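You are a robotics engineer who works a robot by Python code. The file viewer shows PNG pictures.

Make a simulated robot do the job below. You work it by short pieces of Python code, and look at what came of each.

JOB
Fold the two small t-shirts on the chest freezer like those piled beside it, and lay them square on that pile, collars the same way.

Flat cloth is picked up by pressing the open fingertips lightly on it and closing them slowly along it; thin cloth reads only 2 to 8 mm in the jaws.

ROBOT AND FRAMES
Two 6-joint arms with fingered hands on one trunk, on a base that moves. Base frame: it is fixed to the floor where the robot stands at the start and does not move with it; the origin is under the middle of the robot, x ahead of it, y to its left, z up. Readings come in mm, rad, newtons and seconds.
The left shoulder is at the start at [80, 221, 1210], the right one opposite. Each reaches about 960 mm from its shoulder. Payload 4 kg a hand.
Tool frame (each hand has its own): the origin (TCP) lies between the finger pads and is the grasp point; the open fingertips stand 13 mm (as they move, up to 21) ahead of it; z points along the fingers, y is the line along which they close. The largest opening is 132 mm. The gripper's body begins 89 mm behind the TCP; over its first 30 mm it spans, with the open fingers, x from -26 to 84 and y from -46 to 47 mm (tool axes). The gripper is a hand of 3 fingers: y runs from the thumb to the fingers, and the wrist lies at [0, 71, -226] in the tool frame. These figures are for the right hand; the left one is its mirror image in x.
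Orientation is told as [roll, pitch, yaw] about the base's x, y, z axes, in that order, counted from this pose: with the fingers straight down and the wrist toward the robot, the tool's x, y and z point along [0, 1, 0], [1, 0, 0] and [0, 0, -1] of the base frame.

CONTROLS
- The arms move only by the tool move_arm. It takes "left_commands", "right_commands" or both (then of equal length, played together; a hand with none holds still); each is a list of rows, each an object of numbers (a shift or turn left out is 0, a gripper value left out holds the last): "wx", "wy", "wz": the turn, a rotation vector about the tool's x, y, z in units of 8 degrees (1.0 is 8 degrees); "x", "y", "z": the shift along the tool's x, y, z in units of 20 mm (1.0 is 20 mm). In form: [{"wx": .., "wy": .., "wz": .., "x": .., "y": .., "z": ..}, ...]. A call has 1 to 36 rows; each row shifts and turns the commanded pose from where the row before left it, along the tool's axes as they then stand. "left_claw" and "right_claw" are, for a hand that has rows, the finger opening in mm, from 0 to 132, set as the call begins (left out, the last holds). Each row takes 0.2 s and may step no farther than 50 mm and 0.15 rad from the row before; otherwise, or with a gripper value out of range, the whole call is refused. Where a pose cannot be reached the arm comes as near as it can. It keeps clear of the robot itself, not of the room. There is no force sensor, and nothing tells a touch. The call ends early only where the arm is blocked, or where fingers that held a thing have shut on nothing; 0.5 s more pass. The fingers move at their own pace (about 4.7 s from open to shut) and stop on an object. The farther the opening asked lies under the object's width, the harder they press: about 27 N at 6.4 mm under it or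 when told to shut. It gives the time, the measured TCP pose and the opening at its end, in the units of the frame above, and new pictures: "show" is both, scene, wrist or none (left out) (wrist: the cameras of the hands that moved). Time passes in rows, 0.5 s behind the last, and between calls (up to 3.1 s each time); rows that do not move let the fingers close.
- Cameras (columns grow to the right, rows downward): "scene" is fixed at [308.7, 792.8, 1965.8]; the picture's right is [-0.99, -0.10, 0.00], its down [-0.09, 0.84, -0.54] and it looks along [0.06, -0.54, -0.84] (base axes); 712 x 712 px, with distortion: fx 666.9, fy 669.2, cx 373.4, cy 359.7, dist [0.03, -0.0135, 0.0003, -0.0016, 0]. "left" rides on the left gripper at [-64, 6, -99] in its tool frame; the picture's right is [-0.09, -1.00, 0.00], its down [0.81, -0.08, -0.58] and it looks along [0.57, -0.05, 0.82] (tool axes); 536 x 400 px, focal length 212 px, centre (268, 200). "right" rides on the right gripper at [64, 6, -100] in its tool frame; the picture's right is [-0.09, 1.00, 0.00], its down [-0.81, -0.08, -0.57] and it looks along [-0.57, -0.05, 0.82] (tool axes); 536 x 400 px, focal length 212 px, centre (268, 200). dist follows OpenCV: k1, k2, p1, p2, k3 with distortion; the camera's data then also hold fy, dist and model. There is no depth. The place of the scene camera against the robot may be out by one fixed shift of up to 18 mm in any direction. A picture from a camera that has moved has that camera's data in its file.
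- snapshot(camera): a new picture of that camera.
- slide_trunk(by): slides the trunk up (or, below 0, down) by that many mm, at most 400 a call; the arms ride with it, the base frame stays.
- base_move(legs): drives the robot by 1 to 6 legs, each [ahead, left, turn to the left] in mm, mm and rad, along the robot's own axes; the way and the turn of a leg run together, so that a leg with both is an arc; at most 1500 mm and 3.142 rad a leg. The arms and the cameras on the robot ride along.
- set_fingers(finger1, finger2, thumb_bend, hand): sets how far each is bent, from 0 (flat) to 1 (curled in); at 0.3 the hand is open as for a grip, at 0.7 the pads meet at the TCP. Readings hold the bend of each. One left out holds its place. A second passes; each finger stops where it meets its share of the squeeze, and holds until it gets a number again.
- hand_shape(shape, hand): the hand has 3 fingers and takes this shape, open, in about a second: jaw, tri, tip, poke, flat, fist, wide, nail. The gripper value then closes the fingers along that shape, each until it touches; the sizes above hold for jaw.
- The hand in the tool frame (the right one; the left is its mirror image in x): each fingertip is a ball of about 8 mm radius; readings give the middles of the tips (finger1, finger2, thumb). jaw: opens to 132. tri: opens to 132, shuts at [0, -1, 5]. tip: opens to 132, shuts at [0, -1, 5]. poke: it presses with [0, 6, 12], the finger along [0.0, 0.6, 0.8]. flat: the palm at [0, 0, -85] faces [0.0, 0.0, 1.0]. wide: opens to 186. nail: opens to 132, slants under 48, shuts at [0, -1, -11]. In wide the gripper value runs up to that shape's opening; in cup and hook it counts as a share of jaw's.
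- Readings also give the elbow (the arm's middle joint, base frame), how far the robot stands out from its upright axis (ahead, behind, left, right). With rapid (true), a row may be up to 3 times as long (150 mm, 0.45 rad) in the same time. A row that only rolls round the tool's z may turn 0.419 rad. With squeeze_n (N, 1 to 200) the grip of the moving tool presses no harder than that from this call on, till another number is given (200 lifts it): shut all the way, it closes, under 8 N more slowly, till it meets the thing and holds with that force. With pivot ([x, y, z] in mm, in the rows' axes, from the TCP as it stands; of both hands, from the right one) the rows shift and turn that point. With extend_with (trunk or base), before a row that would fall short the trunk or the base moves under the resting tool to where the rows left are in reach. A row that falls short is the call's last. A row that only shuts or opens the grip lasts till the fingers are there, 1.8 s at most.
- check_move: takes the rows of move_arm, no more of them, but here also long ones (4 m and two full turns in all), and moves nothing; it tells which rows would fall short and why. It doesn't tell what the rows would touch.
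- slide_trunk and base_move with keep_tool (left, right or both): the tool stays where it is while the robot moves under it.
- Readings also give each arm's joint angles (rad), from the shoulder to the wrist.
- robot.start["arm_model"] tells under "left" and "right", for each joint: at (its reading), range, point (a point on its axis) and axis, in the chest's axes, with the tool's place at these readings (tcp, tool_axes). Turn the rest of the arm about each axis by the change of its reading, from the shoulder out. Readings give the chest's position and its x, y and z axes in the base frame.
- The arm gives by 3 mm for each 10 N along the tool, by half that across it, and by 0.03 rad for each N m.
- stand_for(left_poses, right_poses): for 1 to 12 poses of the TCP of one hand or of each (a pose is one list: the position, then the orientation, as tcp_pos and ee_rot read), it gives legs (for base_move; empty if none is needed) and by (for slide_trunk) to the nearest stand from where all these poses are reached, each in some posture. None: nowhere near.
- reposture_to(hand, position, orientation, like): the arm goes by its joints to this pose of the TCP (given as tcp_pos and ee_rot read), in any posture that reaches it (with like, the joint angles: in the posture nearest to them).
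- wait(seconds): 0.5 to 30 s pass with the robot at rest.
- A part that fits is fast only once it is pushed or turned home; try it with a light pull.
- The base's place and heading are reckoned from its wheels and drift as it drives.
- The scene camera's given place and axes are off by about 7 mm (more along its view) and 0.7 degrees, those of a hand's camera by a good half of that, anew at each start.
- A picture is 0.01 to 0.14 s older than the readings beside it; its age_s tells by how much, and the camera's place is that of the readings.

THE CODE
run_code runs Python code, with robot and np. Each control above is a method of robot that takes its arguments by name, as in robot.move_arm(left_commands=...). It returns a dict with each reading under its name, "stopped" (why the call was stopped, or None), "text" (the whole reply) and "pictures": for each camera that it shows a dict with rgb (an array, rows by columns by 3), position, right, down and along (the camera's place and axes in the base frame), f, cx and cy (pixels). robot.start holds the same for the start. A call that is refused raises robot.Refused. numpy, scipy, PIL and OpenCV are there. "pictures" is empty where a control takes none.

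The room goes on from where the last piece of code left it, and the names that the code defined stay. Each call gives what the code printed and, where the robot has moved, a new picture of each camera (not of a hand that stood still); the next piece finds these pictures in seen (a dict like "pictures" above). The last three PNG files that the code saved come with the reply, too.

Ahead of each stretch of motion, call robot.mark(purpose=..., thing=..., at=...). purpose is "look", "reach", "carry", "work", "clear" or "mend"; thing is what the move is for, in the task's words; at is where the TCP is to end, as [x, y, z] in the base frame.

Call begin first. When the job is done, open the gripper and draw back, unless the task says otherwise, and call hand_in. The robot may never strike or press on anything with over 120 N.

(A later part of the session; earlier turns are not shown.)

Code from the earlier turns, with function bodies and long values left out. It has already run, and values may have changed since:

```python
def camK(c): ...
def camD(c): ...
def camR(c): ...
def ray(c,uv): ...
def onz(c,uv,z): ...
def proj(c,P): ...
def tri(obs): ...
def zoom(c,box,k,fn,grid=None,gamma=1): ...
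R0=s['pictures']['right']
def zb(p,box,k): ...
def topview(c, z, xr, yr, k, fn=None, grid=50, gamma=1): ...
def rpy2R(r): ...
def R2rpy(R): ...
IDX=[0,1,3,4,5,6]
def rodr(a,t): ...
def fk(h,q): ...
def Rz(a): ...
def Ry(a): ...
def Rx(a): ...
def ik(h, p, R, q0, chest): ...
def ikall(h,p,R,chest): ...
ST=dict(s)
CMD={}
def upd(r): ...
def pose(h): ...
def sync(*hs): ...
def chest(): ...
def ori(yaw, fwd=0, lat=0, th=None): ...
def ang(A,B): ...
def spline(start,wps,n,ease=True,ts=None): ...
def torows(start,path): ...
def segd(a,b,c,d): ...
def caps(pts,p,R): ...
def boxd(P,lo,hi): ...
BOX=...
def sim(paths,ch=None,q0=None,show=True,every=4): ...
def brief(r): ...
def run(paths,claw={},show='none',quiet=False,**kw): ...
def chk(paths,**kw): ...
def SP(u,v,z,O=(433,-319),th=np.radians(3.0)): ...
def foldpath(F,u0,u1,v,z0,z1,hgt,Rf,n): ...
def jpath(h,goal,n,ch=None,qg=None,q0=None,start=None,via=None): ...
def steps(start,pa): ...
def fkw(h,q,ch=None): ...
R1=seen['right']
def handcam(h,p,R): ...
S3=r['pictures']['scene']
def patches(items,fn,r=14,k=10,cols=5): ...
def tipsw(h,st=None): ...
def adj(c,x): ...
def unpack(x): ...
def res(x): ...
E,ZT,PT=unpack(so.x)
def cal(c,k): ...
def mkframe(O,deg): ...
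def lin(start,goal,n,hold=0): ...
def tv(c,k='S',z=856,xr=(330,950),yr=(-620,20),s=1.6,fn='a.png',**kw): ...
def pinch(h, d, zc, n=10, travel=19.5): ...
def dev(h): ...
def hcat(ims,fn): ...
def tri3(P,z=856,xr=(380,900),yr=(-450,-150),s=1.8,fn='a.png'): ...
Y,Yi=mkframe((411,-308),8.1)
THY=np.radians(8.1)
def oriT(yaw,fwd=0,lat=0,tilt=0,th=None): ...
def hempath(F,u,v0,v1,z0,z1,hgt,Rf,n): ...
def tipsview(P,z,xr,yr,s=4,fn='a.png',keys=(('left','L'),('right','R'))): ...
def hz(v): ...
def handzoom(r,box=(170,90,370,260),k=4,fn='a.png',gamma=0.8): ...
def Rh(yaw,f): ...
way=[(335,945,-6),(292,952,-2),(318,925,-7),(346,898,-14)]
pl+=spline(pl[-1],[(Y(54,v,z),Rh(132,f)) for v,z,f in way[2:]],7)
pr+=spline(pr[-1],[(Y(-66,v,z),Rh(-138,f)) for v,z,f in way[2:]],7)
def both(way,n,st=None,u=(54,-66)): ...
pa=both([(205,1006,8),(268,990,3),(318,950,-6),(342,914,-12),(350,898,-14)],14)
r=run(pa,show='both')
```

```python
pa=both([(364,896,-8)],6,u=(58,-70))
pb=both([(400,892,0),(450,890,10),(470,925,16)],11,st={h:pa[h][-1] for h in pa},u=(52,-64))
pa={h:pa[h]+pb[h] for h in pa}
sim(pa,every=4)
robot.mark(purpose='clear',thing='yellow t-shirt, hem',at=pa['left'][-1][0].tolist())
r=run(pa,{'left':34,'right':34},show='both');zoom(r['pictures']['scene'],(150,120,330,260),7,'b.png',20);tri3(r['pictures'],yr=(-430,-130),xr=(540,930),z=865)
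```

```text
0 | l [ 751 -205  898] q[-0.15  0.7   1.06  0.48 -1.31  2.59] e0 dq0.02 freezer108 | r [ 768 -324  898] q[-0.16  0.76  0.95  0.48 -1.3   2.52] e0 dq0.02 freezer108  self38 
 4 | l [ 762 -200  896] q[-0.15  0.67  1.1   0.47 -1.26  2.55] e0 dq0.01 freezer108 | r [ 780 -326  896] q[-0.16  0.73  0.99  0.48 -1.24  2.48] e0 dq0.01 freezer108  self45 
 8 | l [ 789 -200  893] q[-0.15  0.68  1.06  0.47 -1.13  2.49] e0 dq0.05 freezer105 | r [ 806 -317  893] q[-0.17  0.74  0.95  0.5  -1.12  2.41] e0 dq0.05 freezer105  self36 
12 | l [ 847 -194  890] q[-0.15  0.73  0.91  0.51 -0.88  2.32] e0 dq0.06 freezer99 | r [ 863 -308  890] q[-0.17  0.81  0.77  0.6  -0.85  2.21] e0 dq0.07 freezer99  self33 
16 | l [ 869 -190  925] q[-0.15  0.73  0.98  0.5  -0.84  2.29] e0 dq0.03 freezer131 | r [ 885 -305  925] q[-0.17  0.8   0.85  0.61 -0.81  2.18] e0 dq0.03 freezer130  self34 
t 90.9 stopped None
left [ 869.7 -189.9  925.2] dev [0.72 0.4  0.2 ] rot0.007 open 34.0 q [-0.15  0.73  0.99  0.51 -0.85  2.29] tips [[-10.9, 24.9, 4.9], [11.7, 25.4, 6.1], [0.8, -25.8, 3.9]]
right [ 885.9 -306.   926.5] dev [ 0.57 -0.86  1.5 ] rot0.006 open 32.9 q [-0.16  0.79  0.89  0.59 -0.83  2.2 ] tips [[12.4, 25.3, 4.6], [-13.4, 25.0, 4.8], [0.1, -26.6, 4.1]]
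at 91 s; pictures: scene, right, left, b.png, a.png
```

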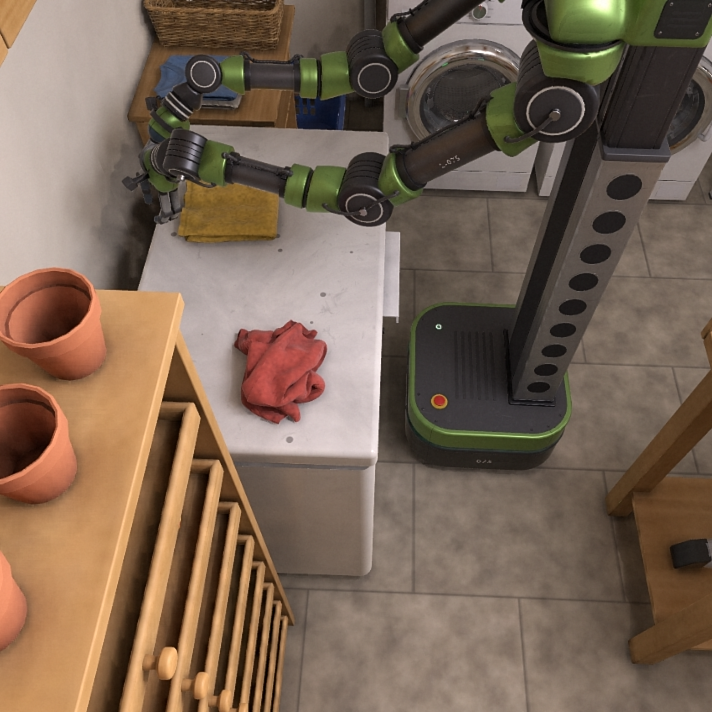

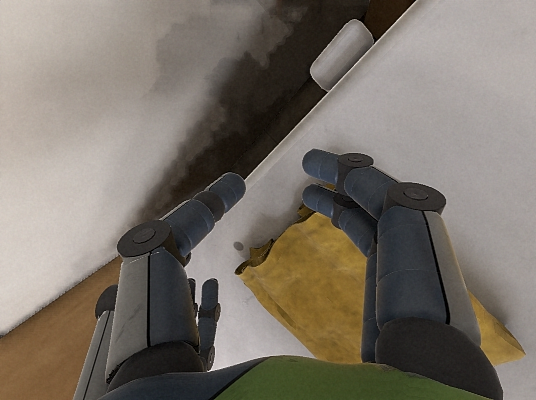

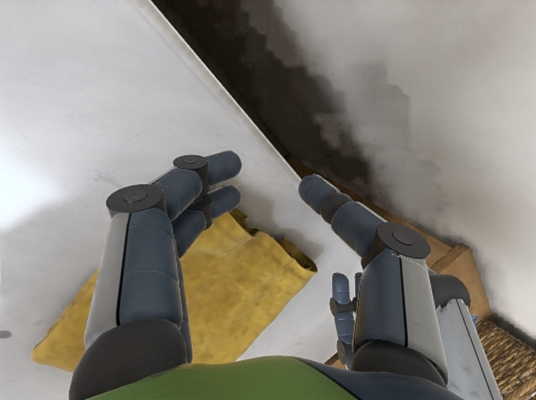

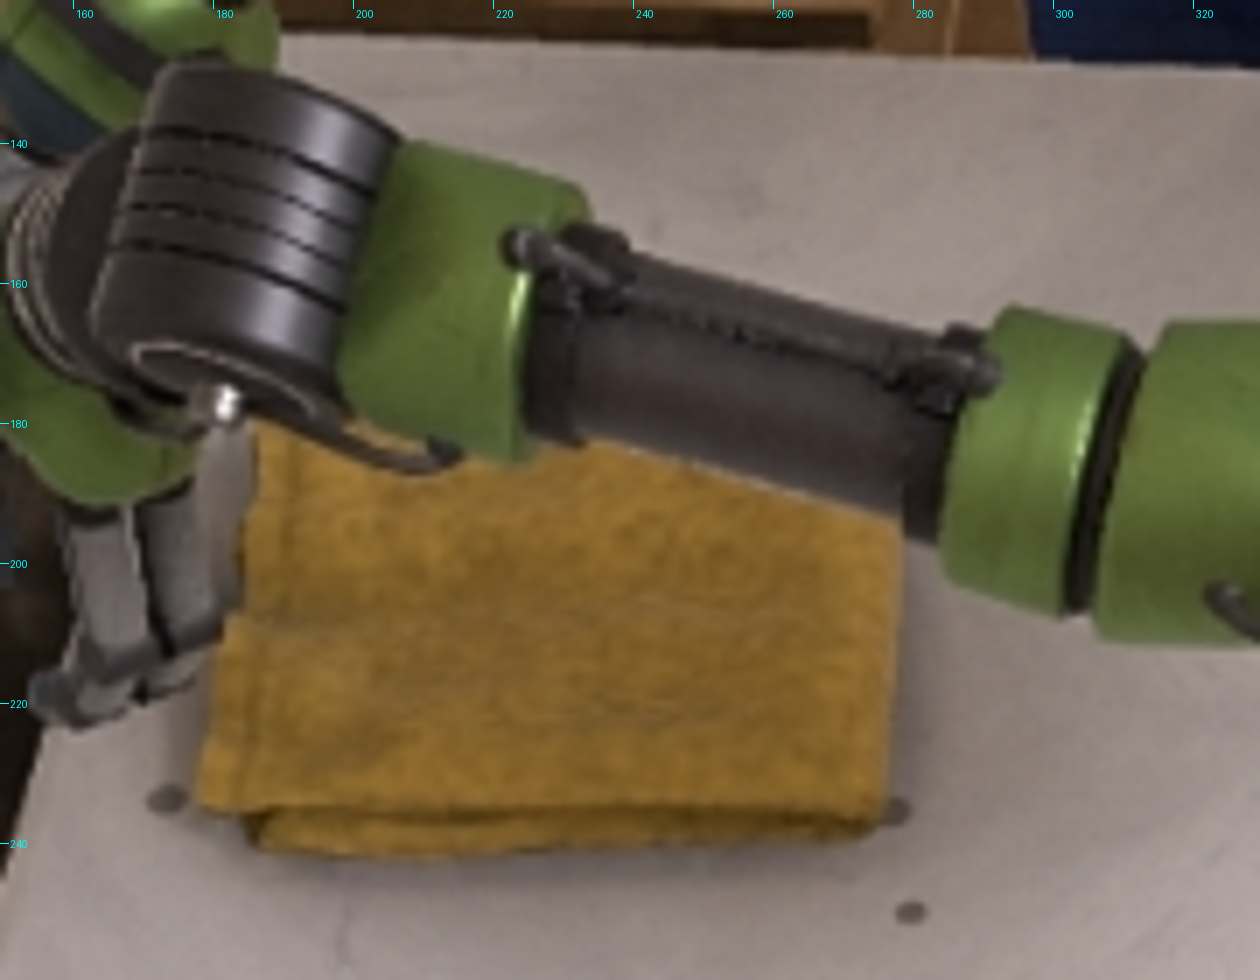

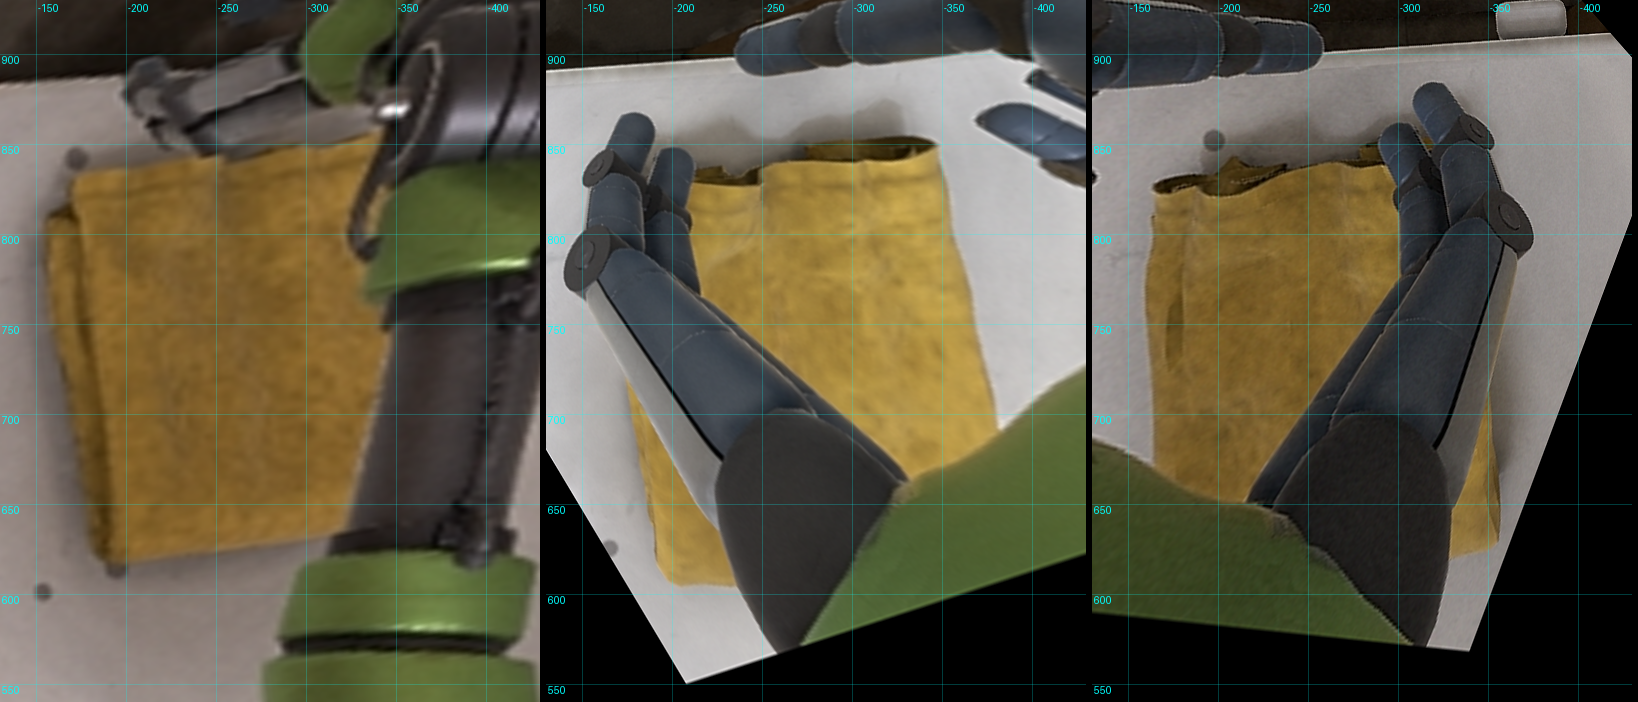

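```python
cs=cal(S3,'S');c1=cal(R1,'R')
print('wicker foot',onz(cs,(277,49),840),onz(cs,(160,45),840))
for z in(950,1000,1050): print(z,onz(cs,(284,8),z),onz(cs,(146,5),z))
for z in(150,200,250,300): print('base front',z,onz(c1,(263,20),z),onz(cal(R0,'R'),(262,20),z))
print('freezer foot',onz(c1,(282,30),0),onz(c1,(283,75),0),'lid',onz(c1,(297,30),845),onz(c1,(296,92),845))
print('washer',onz(cs,(400,188),0),onz(cs,(527,193),0))
zoom(R1,(140,0,340,130),6,'a.png',20);zoom(S3,(130,0,360,140),6,'b.png',20)
```

```text
wicker foot [ 747.71 -907.59  840.  ] [1075.54 -882.64  840.  ]
950 [ 718.7  -922.91  950.  ] [1085.06 -886.97  950.  ]
1000 [ 698.43 -838.49 1000.  ] [1046.88 -804.3  1000.  ]
1050 [ 678.16 -754.07 1050.  ] [1008.69 -721.64 1050.  ]
base front 150 [ 309.85 -325.19  150.  ] [253.61 -45.84 150.  ]
base front 200 [ 310.47 -329.54  200.  ] [254.08 -50.21 200.  ]
base front 250 [ 311.1  -333.88  250.  ] [254.54 -54.57 250.  ]
base front 300 [ 311.72 -338.23  300.  ] [255.01 -58.94 300.  ]
freezer foot [ 412.06 -357.84    0.  ] [ 420.2  -575.08    0.  ] lid [ 401.34 -406.83  845.  ] [ 405.39 -544.36  845.  ]
washer [  396.06 -1295.56     0.  ] [ -131.8  -1327.69     0.  ]
at 91 s; pictures: a.png, b.png
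```

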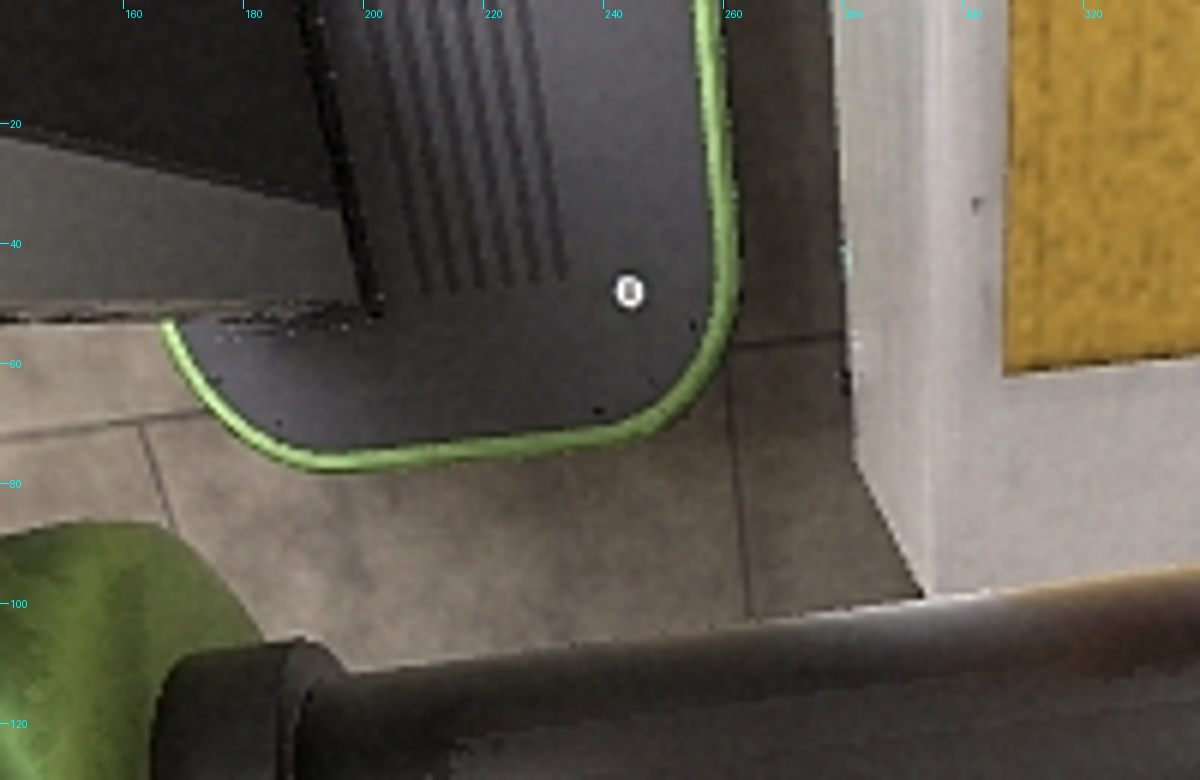

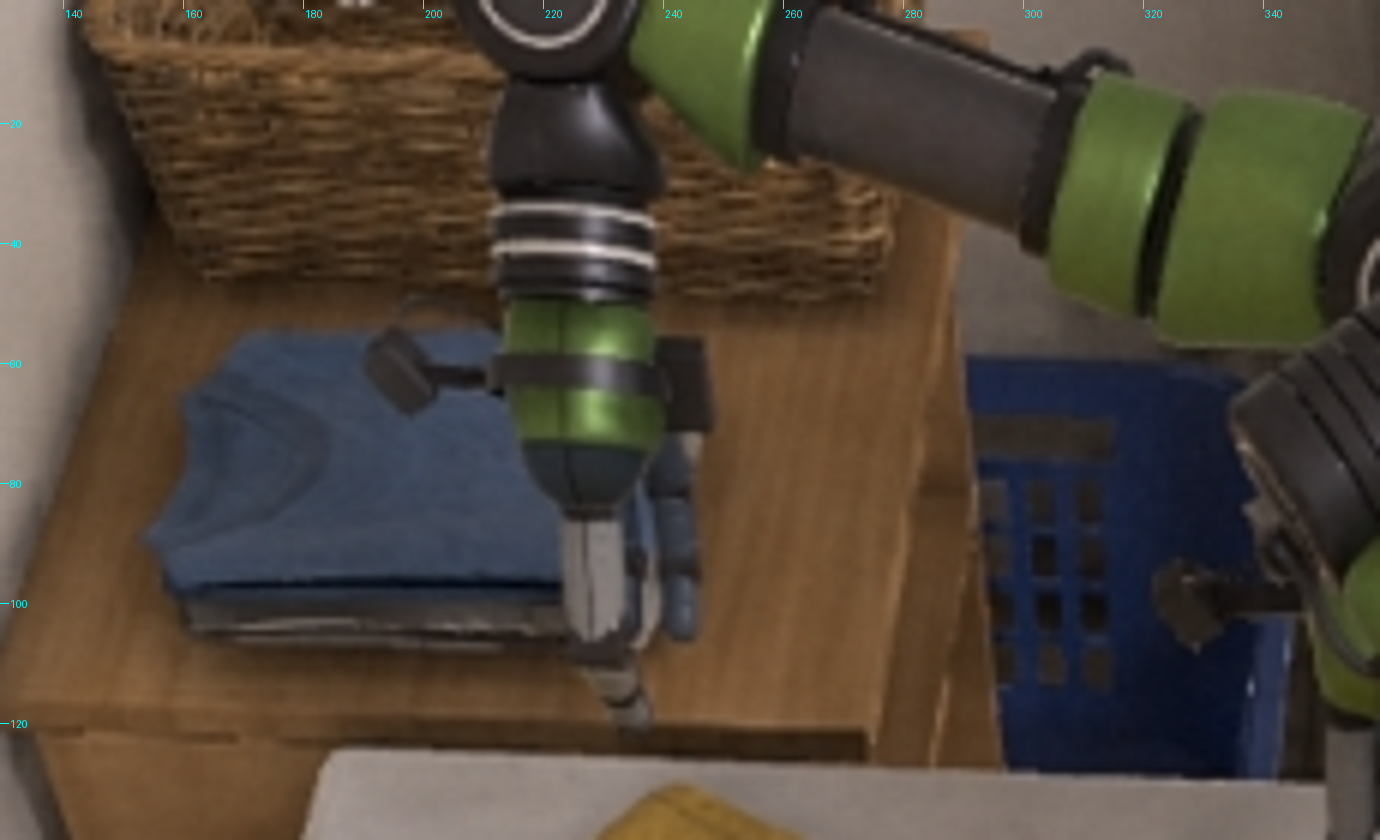

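```python
BOX['basket']=(np.array([655,-1250,0]),np.array([1040,-885,980]));BOX['table']=(np.array([655,-1250,0]),np.array([1040,-610,880]))
chP=(97,-760,1360,0.06)
pile=np.array([[800,-632,878],[823,-808,878],[1000,-612,878],[1010,-788,878],[1000,-700,1080]])
best=[]
for p in[(640,-930,1060),(620,-960,1100),(680,-930,1080),(600,-900,1050)]:
  for yaw in(-100,-120,-140):
    for f in(40,55,70):
      for l in(0,20,35):
        R=ori(yaw,f,l);q,e,_=ik('right',p,R,ST['right_joint angles'],chP);uv=proj(handcam('right',p,R),pile)
        if e<1 and abs(q[5])>.5 and abs(q[6])<2.8: best.append((round(uv[:4,1].max()),round(uv[:,1].min()),p,yaw,f,l,q[IDX].round(2).tolist(),uv.round().astype(int).tolist()))
for b in [b for b in best if b[0]<175 and b[1]>-40]: print(b)
THP=np.radians(7)
for nm,p,R,q0 in[('pick',Y(-6,240,866),ori(180,10,0,THY),[.5,.3,0,1.7,.3,-1.2,2.7]),('pick2',Y(-6,250,868),ori(180,25,0,THY),[.5,.3,0,1.7,.3,-1.2,2.7]),('hang',(640,-330,1100),ori(150,30,0,THY),[.5,.3,0,1.7,.3,-1.2,2.4]),
  ('mid',(760,-520,1130),ori(90,40,0,THY),[0,.6,0,1.5,.7,-1.6,1.5]),('touch',(990,-700,1090),ori(0,70,0,THP),[0,1,0,.9,0,-1,0]),('touch',(990,-700,1090),ori(0,55,0,THP),[0,1,0,.9,0,-1,0]),('end',(825,-718,905),ori(0,35,0,THP),[0,1,0,.9,0,-1,0])]:
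    q,e,pts=ik('left',p,R,q0,chP);print(nm,q[IDX],round(e),pts[3].round())
```

```text
(142, -37, (640, -930, 1060), -100, 40, 35, [0.42, -0.02, 2.22, 1.4, -1.45, 1.78], [[218, 142], [275, 91], [201, 62], [249, -4], [94, -37]])
(171, 32, (640, -930, 1060), -120, 40, 20, [0.31, -0.07, 2.35, 1.07, -1.3, 2.04], [[200, 171], [244, 109], [166, 101], [199, 32], [45, 32]])
(156, 11, (640, -930, 1060), -120, 40, 35, [0.39, -0.09, 2.27, 1.32, -1.21, 2.05], [[237, 156], [272, 89], [202, 89], [223, 11], [94, 45]])
(162, 36, (640, -930, 1060), -140, 40, 35, [0.35, -0.15, 2.32, 1.13, -1.0, 2.4], [[259, 162], [268, 89], [211, 112], [205, 36], [114, 111]])
(141, -12, (620, -960, 1100), -100, 40, 35, [0.53, 0.03, 2.3, 1.46, -1.55, 1.9], [[224, 141], [276, 96], [208, 68], [253, 12], [123, -12]])
(168, 45, (620, -960, 1100), -120, 40, 20, [0.43, -0.01, 2.44, 1.14, -1.44, 2.13], [[206, 168], [245, 114], [174, 105], [205, 45], [77, 49]])
(152, 24, (620, -960, 1100), -120, 40, 35, [0.51, -0.04, 2.36, 1.35, -1.33, 2.17], [[243, 152], [276, 93], [211, 92], [232, 24], [121, 55]])
(157, 43, (620, -960, 1100), -140, 40, 35, [0.47, -0.1, 2.42, 1.16, -1.15, 2.5], [[264, 157], [275, 90], [220, 112], [217, 43], [136, 110]])
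(165, -33, (680, -930, 1080), -100, 40, 20, [0.3, 0.14, 2.23, 1.14, -1.54, 1.83], [[184, 165], [252, 127], [168, 80], [228, 33], [62, -33]])
(161, 0, (680, -930, 1080), -100, 40, 35, [0.38, 0.1, 2.14, 1.37, -1.42, 1.83], [[228, 161], [286, 117], [211, 82], [261, 23], [116, 0]])
(169, 31, (680, -930, 1080), -120, 40, 35, [0.36, 0.03, 2.2, 1.27, -1.2, 2.12], [[252, 169], [291, 110], [216, 103], [241, 31], [117, 67]])
(170, 46, (680, -930, 1080), -140, 40, 35, [0.31, -0.02, 2.25, 1.07, -1.0, 2.48], [[276, 170], [293, 101], [226, 120], [226, 46], [135, 121]])
(160, -21, (600, -900, 1050), -100, 55, 20, [0.24, -0.32, 2.44, 1.18, -1.19, 1.45], [[195, 160], [263, 115], [191, 93], [247, 48], [119, -21]])
(161, 9, (600, -900, 1050), -100, 55, 35, [0.32, -0.34, 2.36, 1.44, -1.14, 1.43], [[233, 161], [290, 106], [225, 97], [270, 40], [149, 9]])
(148, -17, (600, -900, 1050), -120, 40, 20, [0.23, -0.21, 2.45, 1.03, -1.23, 2.03], [[196, 148], [241, 75], [160, 77], [193, -4], [26, -17]])
(133, -27, (600, -900, 1050), -120, 40, 35, [0.33, -0.24, 2.37, 1.3, -1.15, 2.02], [[231, 133], [265, 52], [195, 65], [214, -27], [73, 4]])
(168, 42, (600, -900, 1050), -120, 55, 35, [0.26, -0.4, 2.37, 1.46, -0.85, 1.64], [[256, 168], [292, 97], [233, 112], [256, 42], [145, 63]])
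(167, 35, (600, -900, 1050), -140, 40, 20, [0.17, -0.27, 2.48, 0.84, -0.99, 2.37], [[219, 167], [236, 87], [173, 115], [177, 35], [55, 84]])
(143, 6, (600, -900, 1050), -140, 40, 35, [0.28, -0.3, 2.41, 1.11, -0.92, 2.37], [[247, 143], [251, 56], [198, 94], [187, 6], [90, 84]])
(168, 50, (600, -900, 1050), -140, 55, 35, [0.17, -0.45, 2.39, 1.37, -0.55, 1.94], [[280, 168], [290, 88], [244, 122], [243, 50], [157, 109]])
pick [ 0.5   0.21  1.69  0.36 -1.1   2.69] 0 [ 258. -475. 1001.]
pick2 [ 0.54  0.09  1.74  0.58 -0.83  2.52] 0 [ 221. -494.  991.]
hang [ 0.55  0.29  2.21  0.75 -1.51  2.41] 0 [ 279. -453. 1013.]
mid [ 0.09  0.51  1.99  0.71 -1.75  1.72] 0 [ 374. -504. 1051.]
touch [-0.34  0.96  0.88 -0.2  -1.36  0.4 ] 0 [ 478. -628. 1178.]
touch [-0.32  1.22  0.48 -0.1  -1.46  0.38] 0 [ 514. -629. 1270.]
end [-0.37  0.73  1.01  0.04 -1.83  0.44] 0 [ 427. -621. 1108.]
at 91 s; pictures: none, as the robot has not moved
```

```python
def rel(p,R,chA,chB):
    # pose given with the chest at chA -> the same arm pose with the chest at chB
    M=Rz(chB[3]-chA[3]);return M@(np.array(p,float)-np.array(chA[:3]))+np.array(chB[:3]),M@R
sync()
gR=rel((620,-960,1100),ori(-120,40,35),chP,chest());print(gR[0])
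gL=(Y(-6,190,940),ori(135,15,0,THY))
pl=spline(CMD['left'],[(Y(30,350,955),ori(133,15,0,THY)),gL],16)
pr=spline(CMD['right'],[((770,-410,1000),ori(-130,25,12)),gR],16)
q=sim({'left':pl,'right':pr},every=3);print(steps(CMD['right'],pr))
for t in np.linspace(0,1,6):
    ch=tuple(np.array(chest())*(1-t)+np.array(chP)*t);q=sim({'left':[gL]},ch,q)
```

```text
[ 579.99 -508.31 1099.8 ]
 0 | l [ 860 -193  929] q[-0.16  0.71  1.04  0.48 -0.88  2.32] e0 dq0.05 freezer135 | r [ 877 -316  933] q[-0.15  0.74  0.97  0.6  -0.86  2.21] e0 dq0.08 freezer138  self42 
 3 | l [ 817 -207  945] q[-0.2   0.6   1.29  0.37 -1.01  2.46] e0 dq0.09 freezer152 | r [ 834 -359  961] q[-0.08  0.57  1.34  0.63 -1.03  2.24] e0 dq0.13 freezer147  self73 
 6 | l [ 757 -228  955] q[-0.26  0.48  1.53  0.26 -1.16  2.6 ] e0 dq0.08 freezer132 | r [ 771 -410 1000] q[ 0.03  0.39  1.71  0.72 -1.18  2.27] e0 dq0.12 freezer121  self103 
 9 | l [ 693 -251  954] q[-0.34  0.34  1.75  0.18 -1.22  2.71] e0 dq0.07 freezer123 | r [ 697 -455 1041] q[ 0.19  0.2   2.03  0.94 -1.25  2.23] e0 dq0.10 freezer132  self130 
12 | l [ 637 -272  948] q[-0.43  0.22  1.91  0.1  -1.24  2.8 ] e0 dq0.04 freezer133 | r [ 628 -490 1076] q[ 0.37  0.05  2.24  1.18 -1.29  2.2 ] e0 dq0.08 freezer166  self147 
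15 | l [ 600 -287  940] q[-0.49  0.15  1.98  0.03 -1.23  2.87] e0 dq0.02 freezer146 | r [ 580 -508 1100] q[ 0.51 -0.04  2.36  1.35 -1.33  2.17] e0 dq0.05 freezer192  self156 
(np.float64(32.35081684975072), 0.05919714766189424)
 0 | l [ 600 -287  940] q[-0.49  0.15  1.98  0.03 -1.23  2.87] e0 dq0.00 freezer146  self156 
 0 | l [ 600 -287  940] q[-0.28  0.06  2.1   0.21 -1.28  2.68] e0 dq0.22 freezer148  self245 
 0 | l [ 600 -287  940] q[-0.03  0.01  2.14  0.4  -1.35  2.48] e0 dq0.25 freezer148  self316 
 0 | l [ 600 -287  940] q[ 0.23  0.03  2.12  0.58 -1.45  2.28] e0 dq0.26 freezer148  self328 
 0 | l [ 600 -287  940] q[ 0.46  0.1   2.04  0.72 -1.55  2.12] e0 dq0.23 freezer147  self342 
 0 | l [ 600 -287  940] q[ 0.65  0.22  1.89  0.82 -1.64  1.98] e0 dq0.19 freezer136  self342
at 91 s; pictures: none, as the robot has not moved
```

```python
robot.mark(purpose='reach',thing='folded yellow t-shirt',at=Y(-6,235,866).tolist())
r=run({'left':pl,'right':pr},{'left':66},show='both');Pk=r['pictures'];stk=dict(ST)
r=upd(robot.base_move(legs=[[15,-460,0]],keep_tool='left'));sync();print(r['text'])
```

```text
t 94.7 stopped None
left [ 599.8 -288.2  939.3] dev [-0.15 -1.03 -0.7 ] rot0.005 open 65.5 q [-0.5   0.15  1.98  0.03 -1.23  2.87] tips [[-11.8, 40.9, 5.3], [12.2, 40.9, 6.2], [-0.1, -42.0, 4.5]]
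right [ 579.5 -509.8 1098.9] dev [-0.49 -1.49 -0.9 ] rot0.004 open 32.9 q [ 0.52 -0.04  2.36  1.36 -1.33  2.17] tips [[12.4, 25.3, 4.6], [-13.4, 25.0, 4.8], [0.1, -26.6, 4.1]]
time: 104.5
left_tcp_pos: [601.7, -281.0, 939.1]
left_ee_rot: [-0.194, 0.187, 2.484]
left_opening: 65.5
left_shape: jaw
left_bend: [0.5, 0.5, 0.5]
left_fingertips: [[-11.8, 40.9, 5.3], [12.2, 40.9, 6.2], [-0.1, -42.0, 4.5]]
left_joint angles: [0.663, 0.215, 0.0, 1.895, 0.819, -1.637, 1.972]
left_elbow: [251.0, -455.0, 1002.0]
right_tcp_pos: [621.4, -960.5, 1099.1]
right_ee_rot: [0.258, 0.864, -2.148]
right_opening: 32.9
right_shape: jaw
right_bend: [0.6, 0.6, 0.6]
right_fingertips: [[12.4, 25.3, 4.6], [-13.4, 25.0, 4.8], [0.1, -26.6, 4.1]]
right_joint angles: [0.522, -0.044, 0.0, 2.358, 1.363, -1.337, 2.169]
right_elbow: [207.0, -983.0, 984.0]
trunk travel left (down, up): [-612.0, 228.0]
robot x, y, heading: [95.7, -757.7, 0.056]
stands out: [580.0, 290.0, 550.0, 440.0]
chest position: [97.8, -756.4, 1359.8]
chest axes: [[0.9984, 0.057, -0.0019], [-0.057, 0.9984, -0.0005], [0.0018, 0.0006, 1.0]]
at 105 s; pictures: scene, right, left
```

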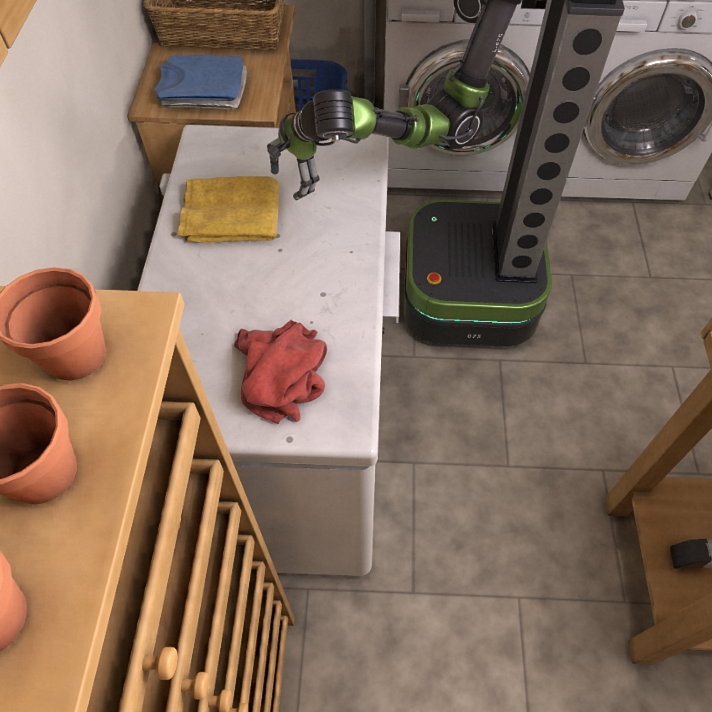

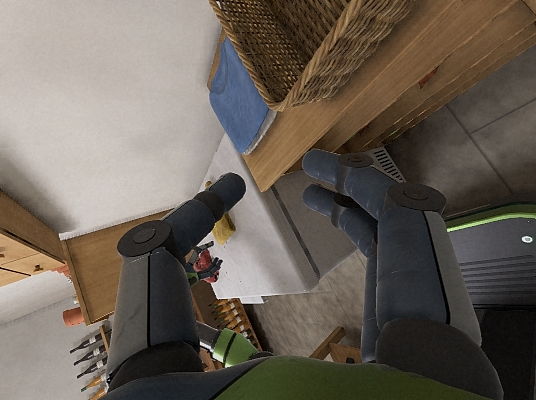

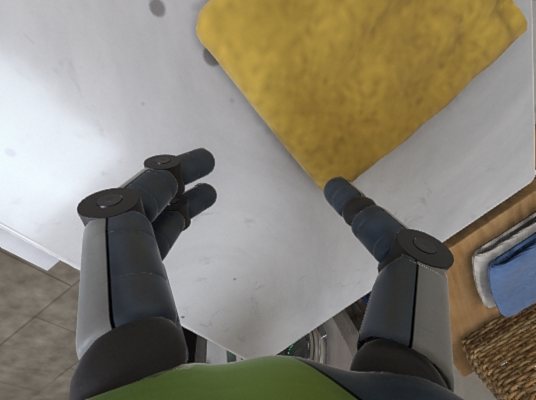

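```python
P=r['pictures'];S5=P['scene'];L5=P['left'];R5=P['right'];st5=dict(ST)
def blob(c,uv,rad=9,dark=True):
    a=c['rgb'].astype(float).mean(2);u0,v0=int(round(uv[0])),int(round(uv[1]))
    y0,x0=max(v0-rad,0),max(u0-rad,0);p=a[y0:v0+rad+1,x0:u0+rad+1];bg=np.percentile(p,75);w=np.clip(bg-p,0,None);w[w<0.4*w.max()]=0
    yy,xx=np.mgrid[:p.shape[0],:p.shape[1]];return np.array([(xx*w).sum()/w.sum()+x0,(yy*w).sum()/w.sum()+y0])
d=onz(cal(S5,'S'),blob(S5,(279.5,249.6),4),850);print('scene',d)
for nm,c in(('before',Pk['left']),('after',L5)):
    c=cal(c,'L');uv=proj(c,d)[0];b=blob(c,uv,16);print(nm,uv,b,onz(c,b,850))
hcat([topview(cal(c,k),860,(540,900),(-430,-130),1.8,grid=20) for c,k in((S5,'S'),(Pk['left'],'L'),(L5,'L'))],'a.png')
patches([('t',cal(S5,'S'),uv) for uv in proj(cal(S5,'S'),tipsw('left'))],'b.png',r=15,k=10)
```

```text
Traceback (most recent call last):
  File "code55", line 2, in <module>
    P=r['pictures'];S5=P['scene'];L5=P['left'];R5=P['right'];st5=dict(ST)
                                     ~^^^^^^^^
KeyError: 'left'
at 105 s; pictures: none, as the robot has not moved
```

```python
P=seen;S5=P['scene'];L5=P['left'];R5=P['right'];st5=dict(ST)
def blob(c,uv,rad=9,dark=True):
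    a=c['rgb'].astype(float).mean(2);u0,v0=int(round(uv[0])),int(round(uv[1]))
    y0,x0=max(v0-rad,0),max(u0-rad,0);p=a[y0:v0+rad+1,x0:u0+rad+1];bg=np.percentile(p,75);w=np.clip(bg-p,0,None);w[w<0.4*w.max()]=0
    yy,xx=np.mgrid[:p.shape[0],:p.shape[1]];return np.array([(xx*w).sum()/w.sum()+x0,(yy*w).sum()/w.sum()+y0])
d=onz(cal(S5,'S'),blob(S5,(279.5,249.6),4),850);print('scene',d)
for nm,c in(('before',Pk['left']),('after',L5)):
    c=cal(c,'L');uv=proj(c,d)[0];b=blob(c,uv,16);print(nm,uv,b,onz(c,b,850))
hcat([topview(cal(c,k),860,(540,900),(-430,-130),1.8,grid=20) for c,k in((S5,'S'),(Pk['left'],'L'),(L5,'L'))],'a.png')
patches([('t',cal(S5,'S'),uv) for uv in proj(cal(S5,'S'),tipsw('left'))],'b.png',r=15,k=10)
```

```text
scene [ 605.07 -167.03  850.  ]
before [156.73   9.19] [159.22  12.16] [ 605.32 -169.02  850.  ]
after [163.07  21.59] [157.44  10.15] [ 606.33 -160.5   850.  ]
at 105 s; pictures: a.png, b.png
```

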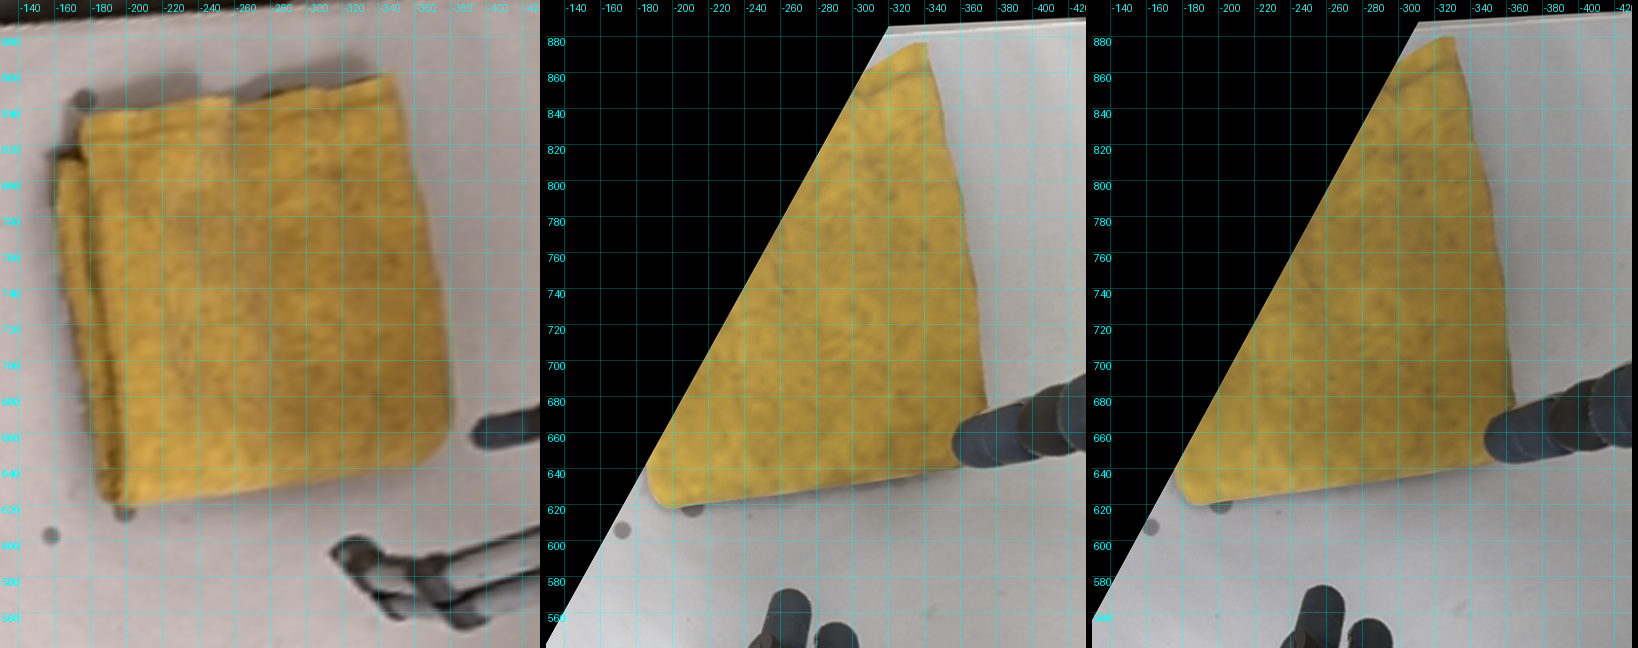

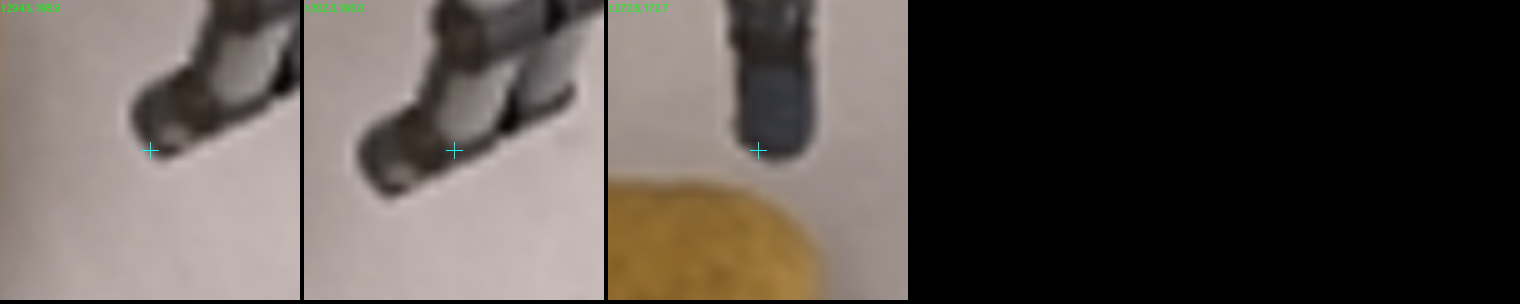

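```python
DR=np.array([2.,8.5,0])
def cal(c,k):
    d=adj(c,E[k])
    if k=='S': d['position']=d['position']+DR
    return d
def edgepinch(T,th,o0,dh,n,inner='thumb',omin=6,press=1.5,lam_max=18):
    # T: where the inner tip's centre stays; th: heading from the edge into the cloth; the outer tips sweep in, dh lower
    def at(o,dz):
        s_=o/2+8.5;lam=min(np.degrees(np.arcsin(dh/(2*s_))),lam_max);R=ori(180 if inner=='thumb' else 0,lam,0,th)
        off=np.array([0,-s_,4.3]) if inner=='thumb' else np.array([0,s_,5.2])
        return (np.array(T,float)-R@off+[0,0,dz],R)
    return at,[at(max(omin,o0-28*(0.2*(i+1)+0.33)),-press) for i in range(n)]
K,Ki=mkframe((632,-268),8.3);THK=np.radians(8.3)
at,pp=edgepinch(K(0,42,865),THK,66,7,13)
hov=at(66,22)
pl=spline(CMD['left'],[(hov[0]+[-8,0,22],ori(172,9,0,THK)),hov],10,ts=[.7,1])
sim({'left':pl+pp},every=4);print(steps(CMD['left'],pl))
r=run({'left':pl},show='both')
tipsview(r['pictures'],860,(560,760),(-380,-160),4,keys=(('left','L'),))
```

```text
0 | l [ 604 -279  938] q[ 0.66  0.22  1.88  0.79 -1.6   2.02] e0 dq0.04 freezer135  self342 
 4 | l [ 618 -269  920] q[ 0.6   0.22  1.84  0.58 -1.39  2.37] e0 dq0.11 freezer130  self342 
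 8 | l [ 631 -268  893] q[ 0.54  0.24  1.75  0.35 -1.27  2.69] e0 dq0.05 freezer104  self342 
12 | l [ 645 -266  864] q[ 0.52  0.24  1.66  0.34 -1.15  2.69] e0 dq0.01 freezer75  self342 
16 | l [ 656 -265  864] q[ 0.53  0.22  1.66  0.39 -1.06  2.66] e0 dq0.03 freezer74  self342 
20 | l [ 661 -264  864] q[ 0.54  0.17  1.68  0.47 -0.95  2.6 ] e0 dq0.00 freezer71  self342 
22 | l [ 661 -264  864] q[ 0.54  0.17  1.68  0.47 -0.95  2.6 ] e0 dq0.00 freezer71  self342 
(np.float64(7.8981134843048855), 0.11890127629909224)
t 107.0 stopped None
left [ 631.9 -268.   888. ] dev [-0.38 -0.04  0.22] rot0.004 open 65.5 q [ 0.53  0.24  1.75  0.32 -1.27  2.72] tips [[-11.8, 40.9, 5.3], [12.2, 40.9, 6.2], [-0.1, -42.0, 4.5]]
right [ 621.3 -960.7 1099.1] dev [-0.1 -0.2  0. ] rot0.003 open 32.9 q [ 0.52 -0.04  2.36  1.36 -1.34  2.17] tips [[12.4, 25.3, 4.6], [-13.4, 25.0, 4.8], [0.1, -26.6, 4.1]]
at 107 s; pictures: scene, left, a.png
```

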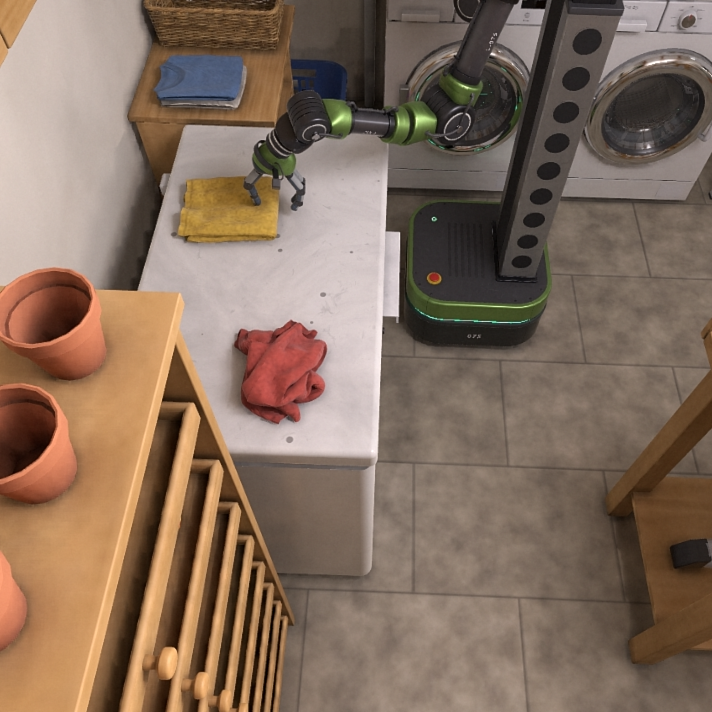

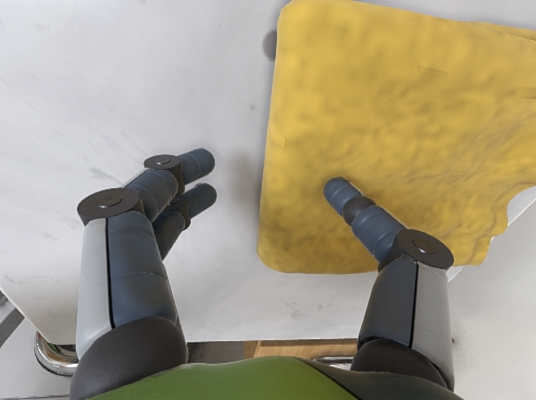

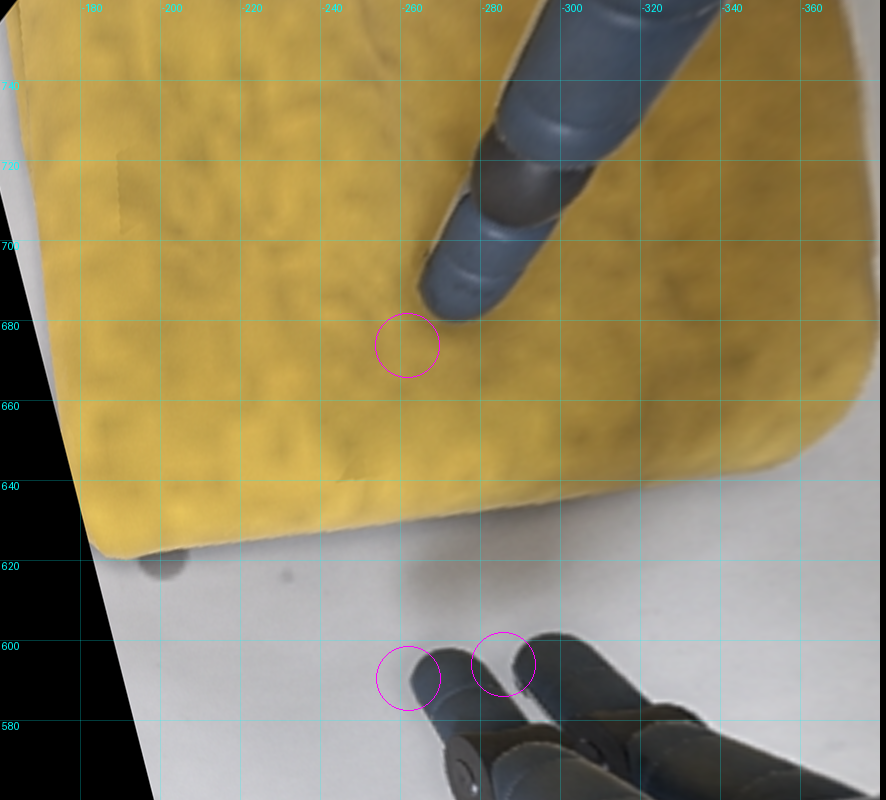

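```python
pp[0]=(pp[0][0]+[0,0,9],pp[0][1])
robot.mark(purpose='work',thing='folded yellow t-shirt, pinch the fold',at=pp[-1][0].tolist())
r=run({'left':pp},{'left':0},show='both');handzoom(r,(140,60,400,290),4);zoom(r['pictures']['scene'],(165,150,315,255),8,'b.png',20)
```

```text
t 110.2 stopped None
left [ 661.2 -263.4  867.3] dev [-0.23  0.31  3.2 ] rot0.003 open 0.0 q [ 0.55  0.17  1.7   0.47 -0.96  2.6 ] tips [[-12.5, 6.8, 7.1], [11.6, 10.9, 5.7], [-0.3, -13.4, 4.7]]
right [ 621.  -961.2 1099.2] dev [-0.4 -0.7  0.1] rot0.003 open 32.9 q [ 0.52 -0.04  2.36  1.36 -1.33  2.17] tips [[12.4, 25.3, 4.6], [-13.4, 25.0, 4.8], [0.1, -26.6, 4.1]]
at 110 s; pictures: scene, left, a.png, b.png
```

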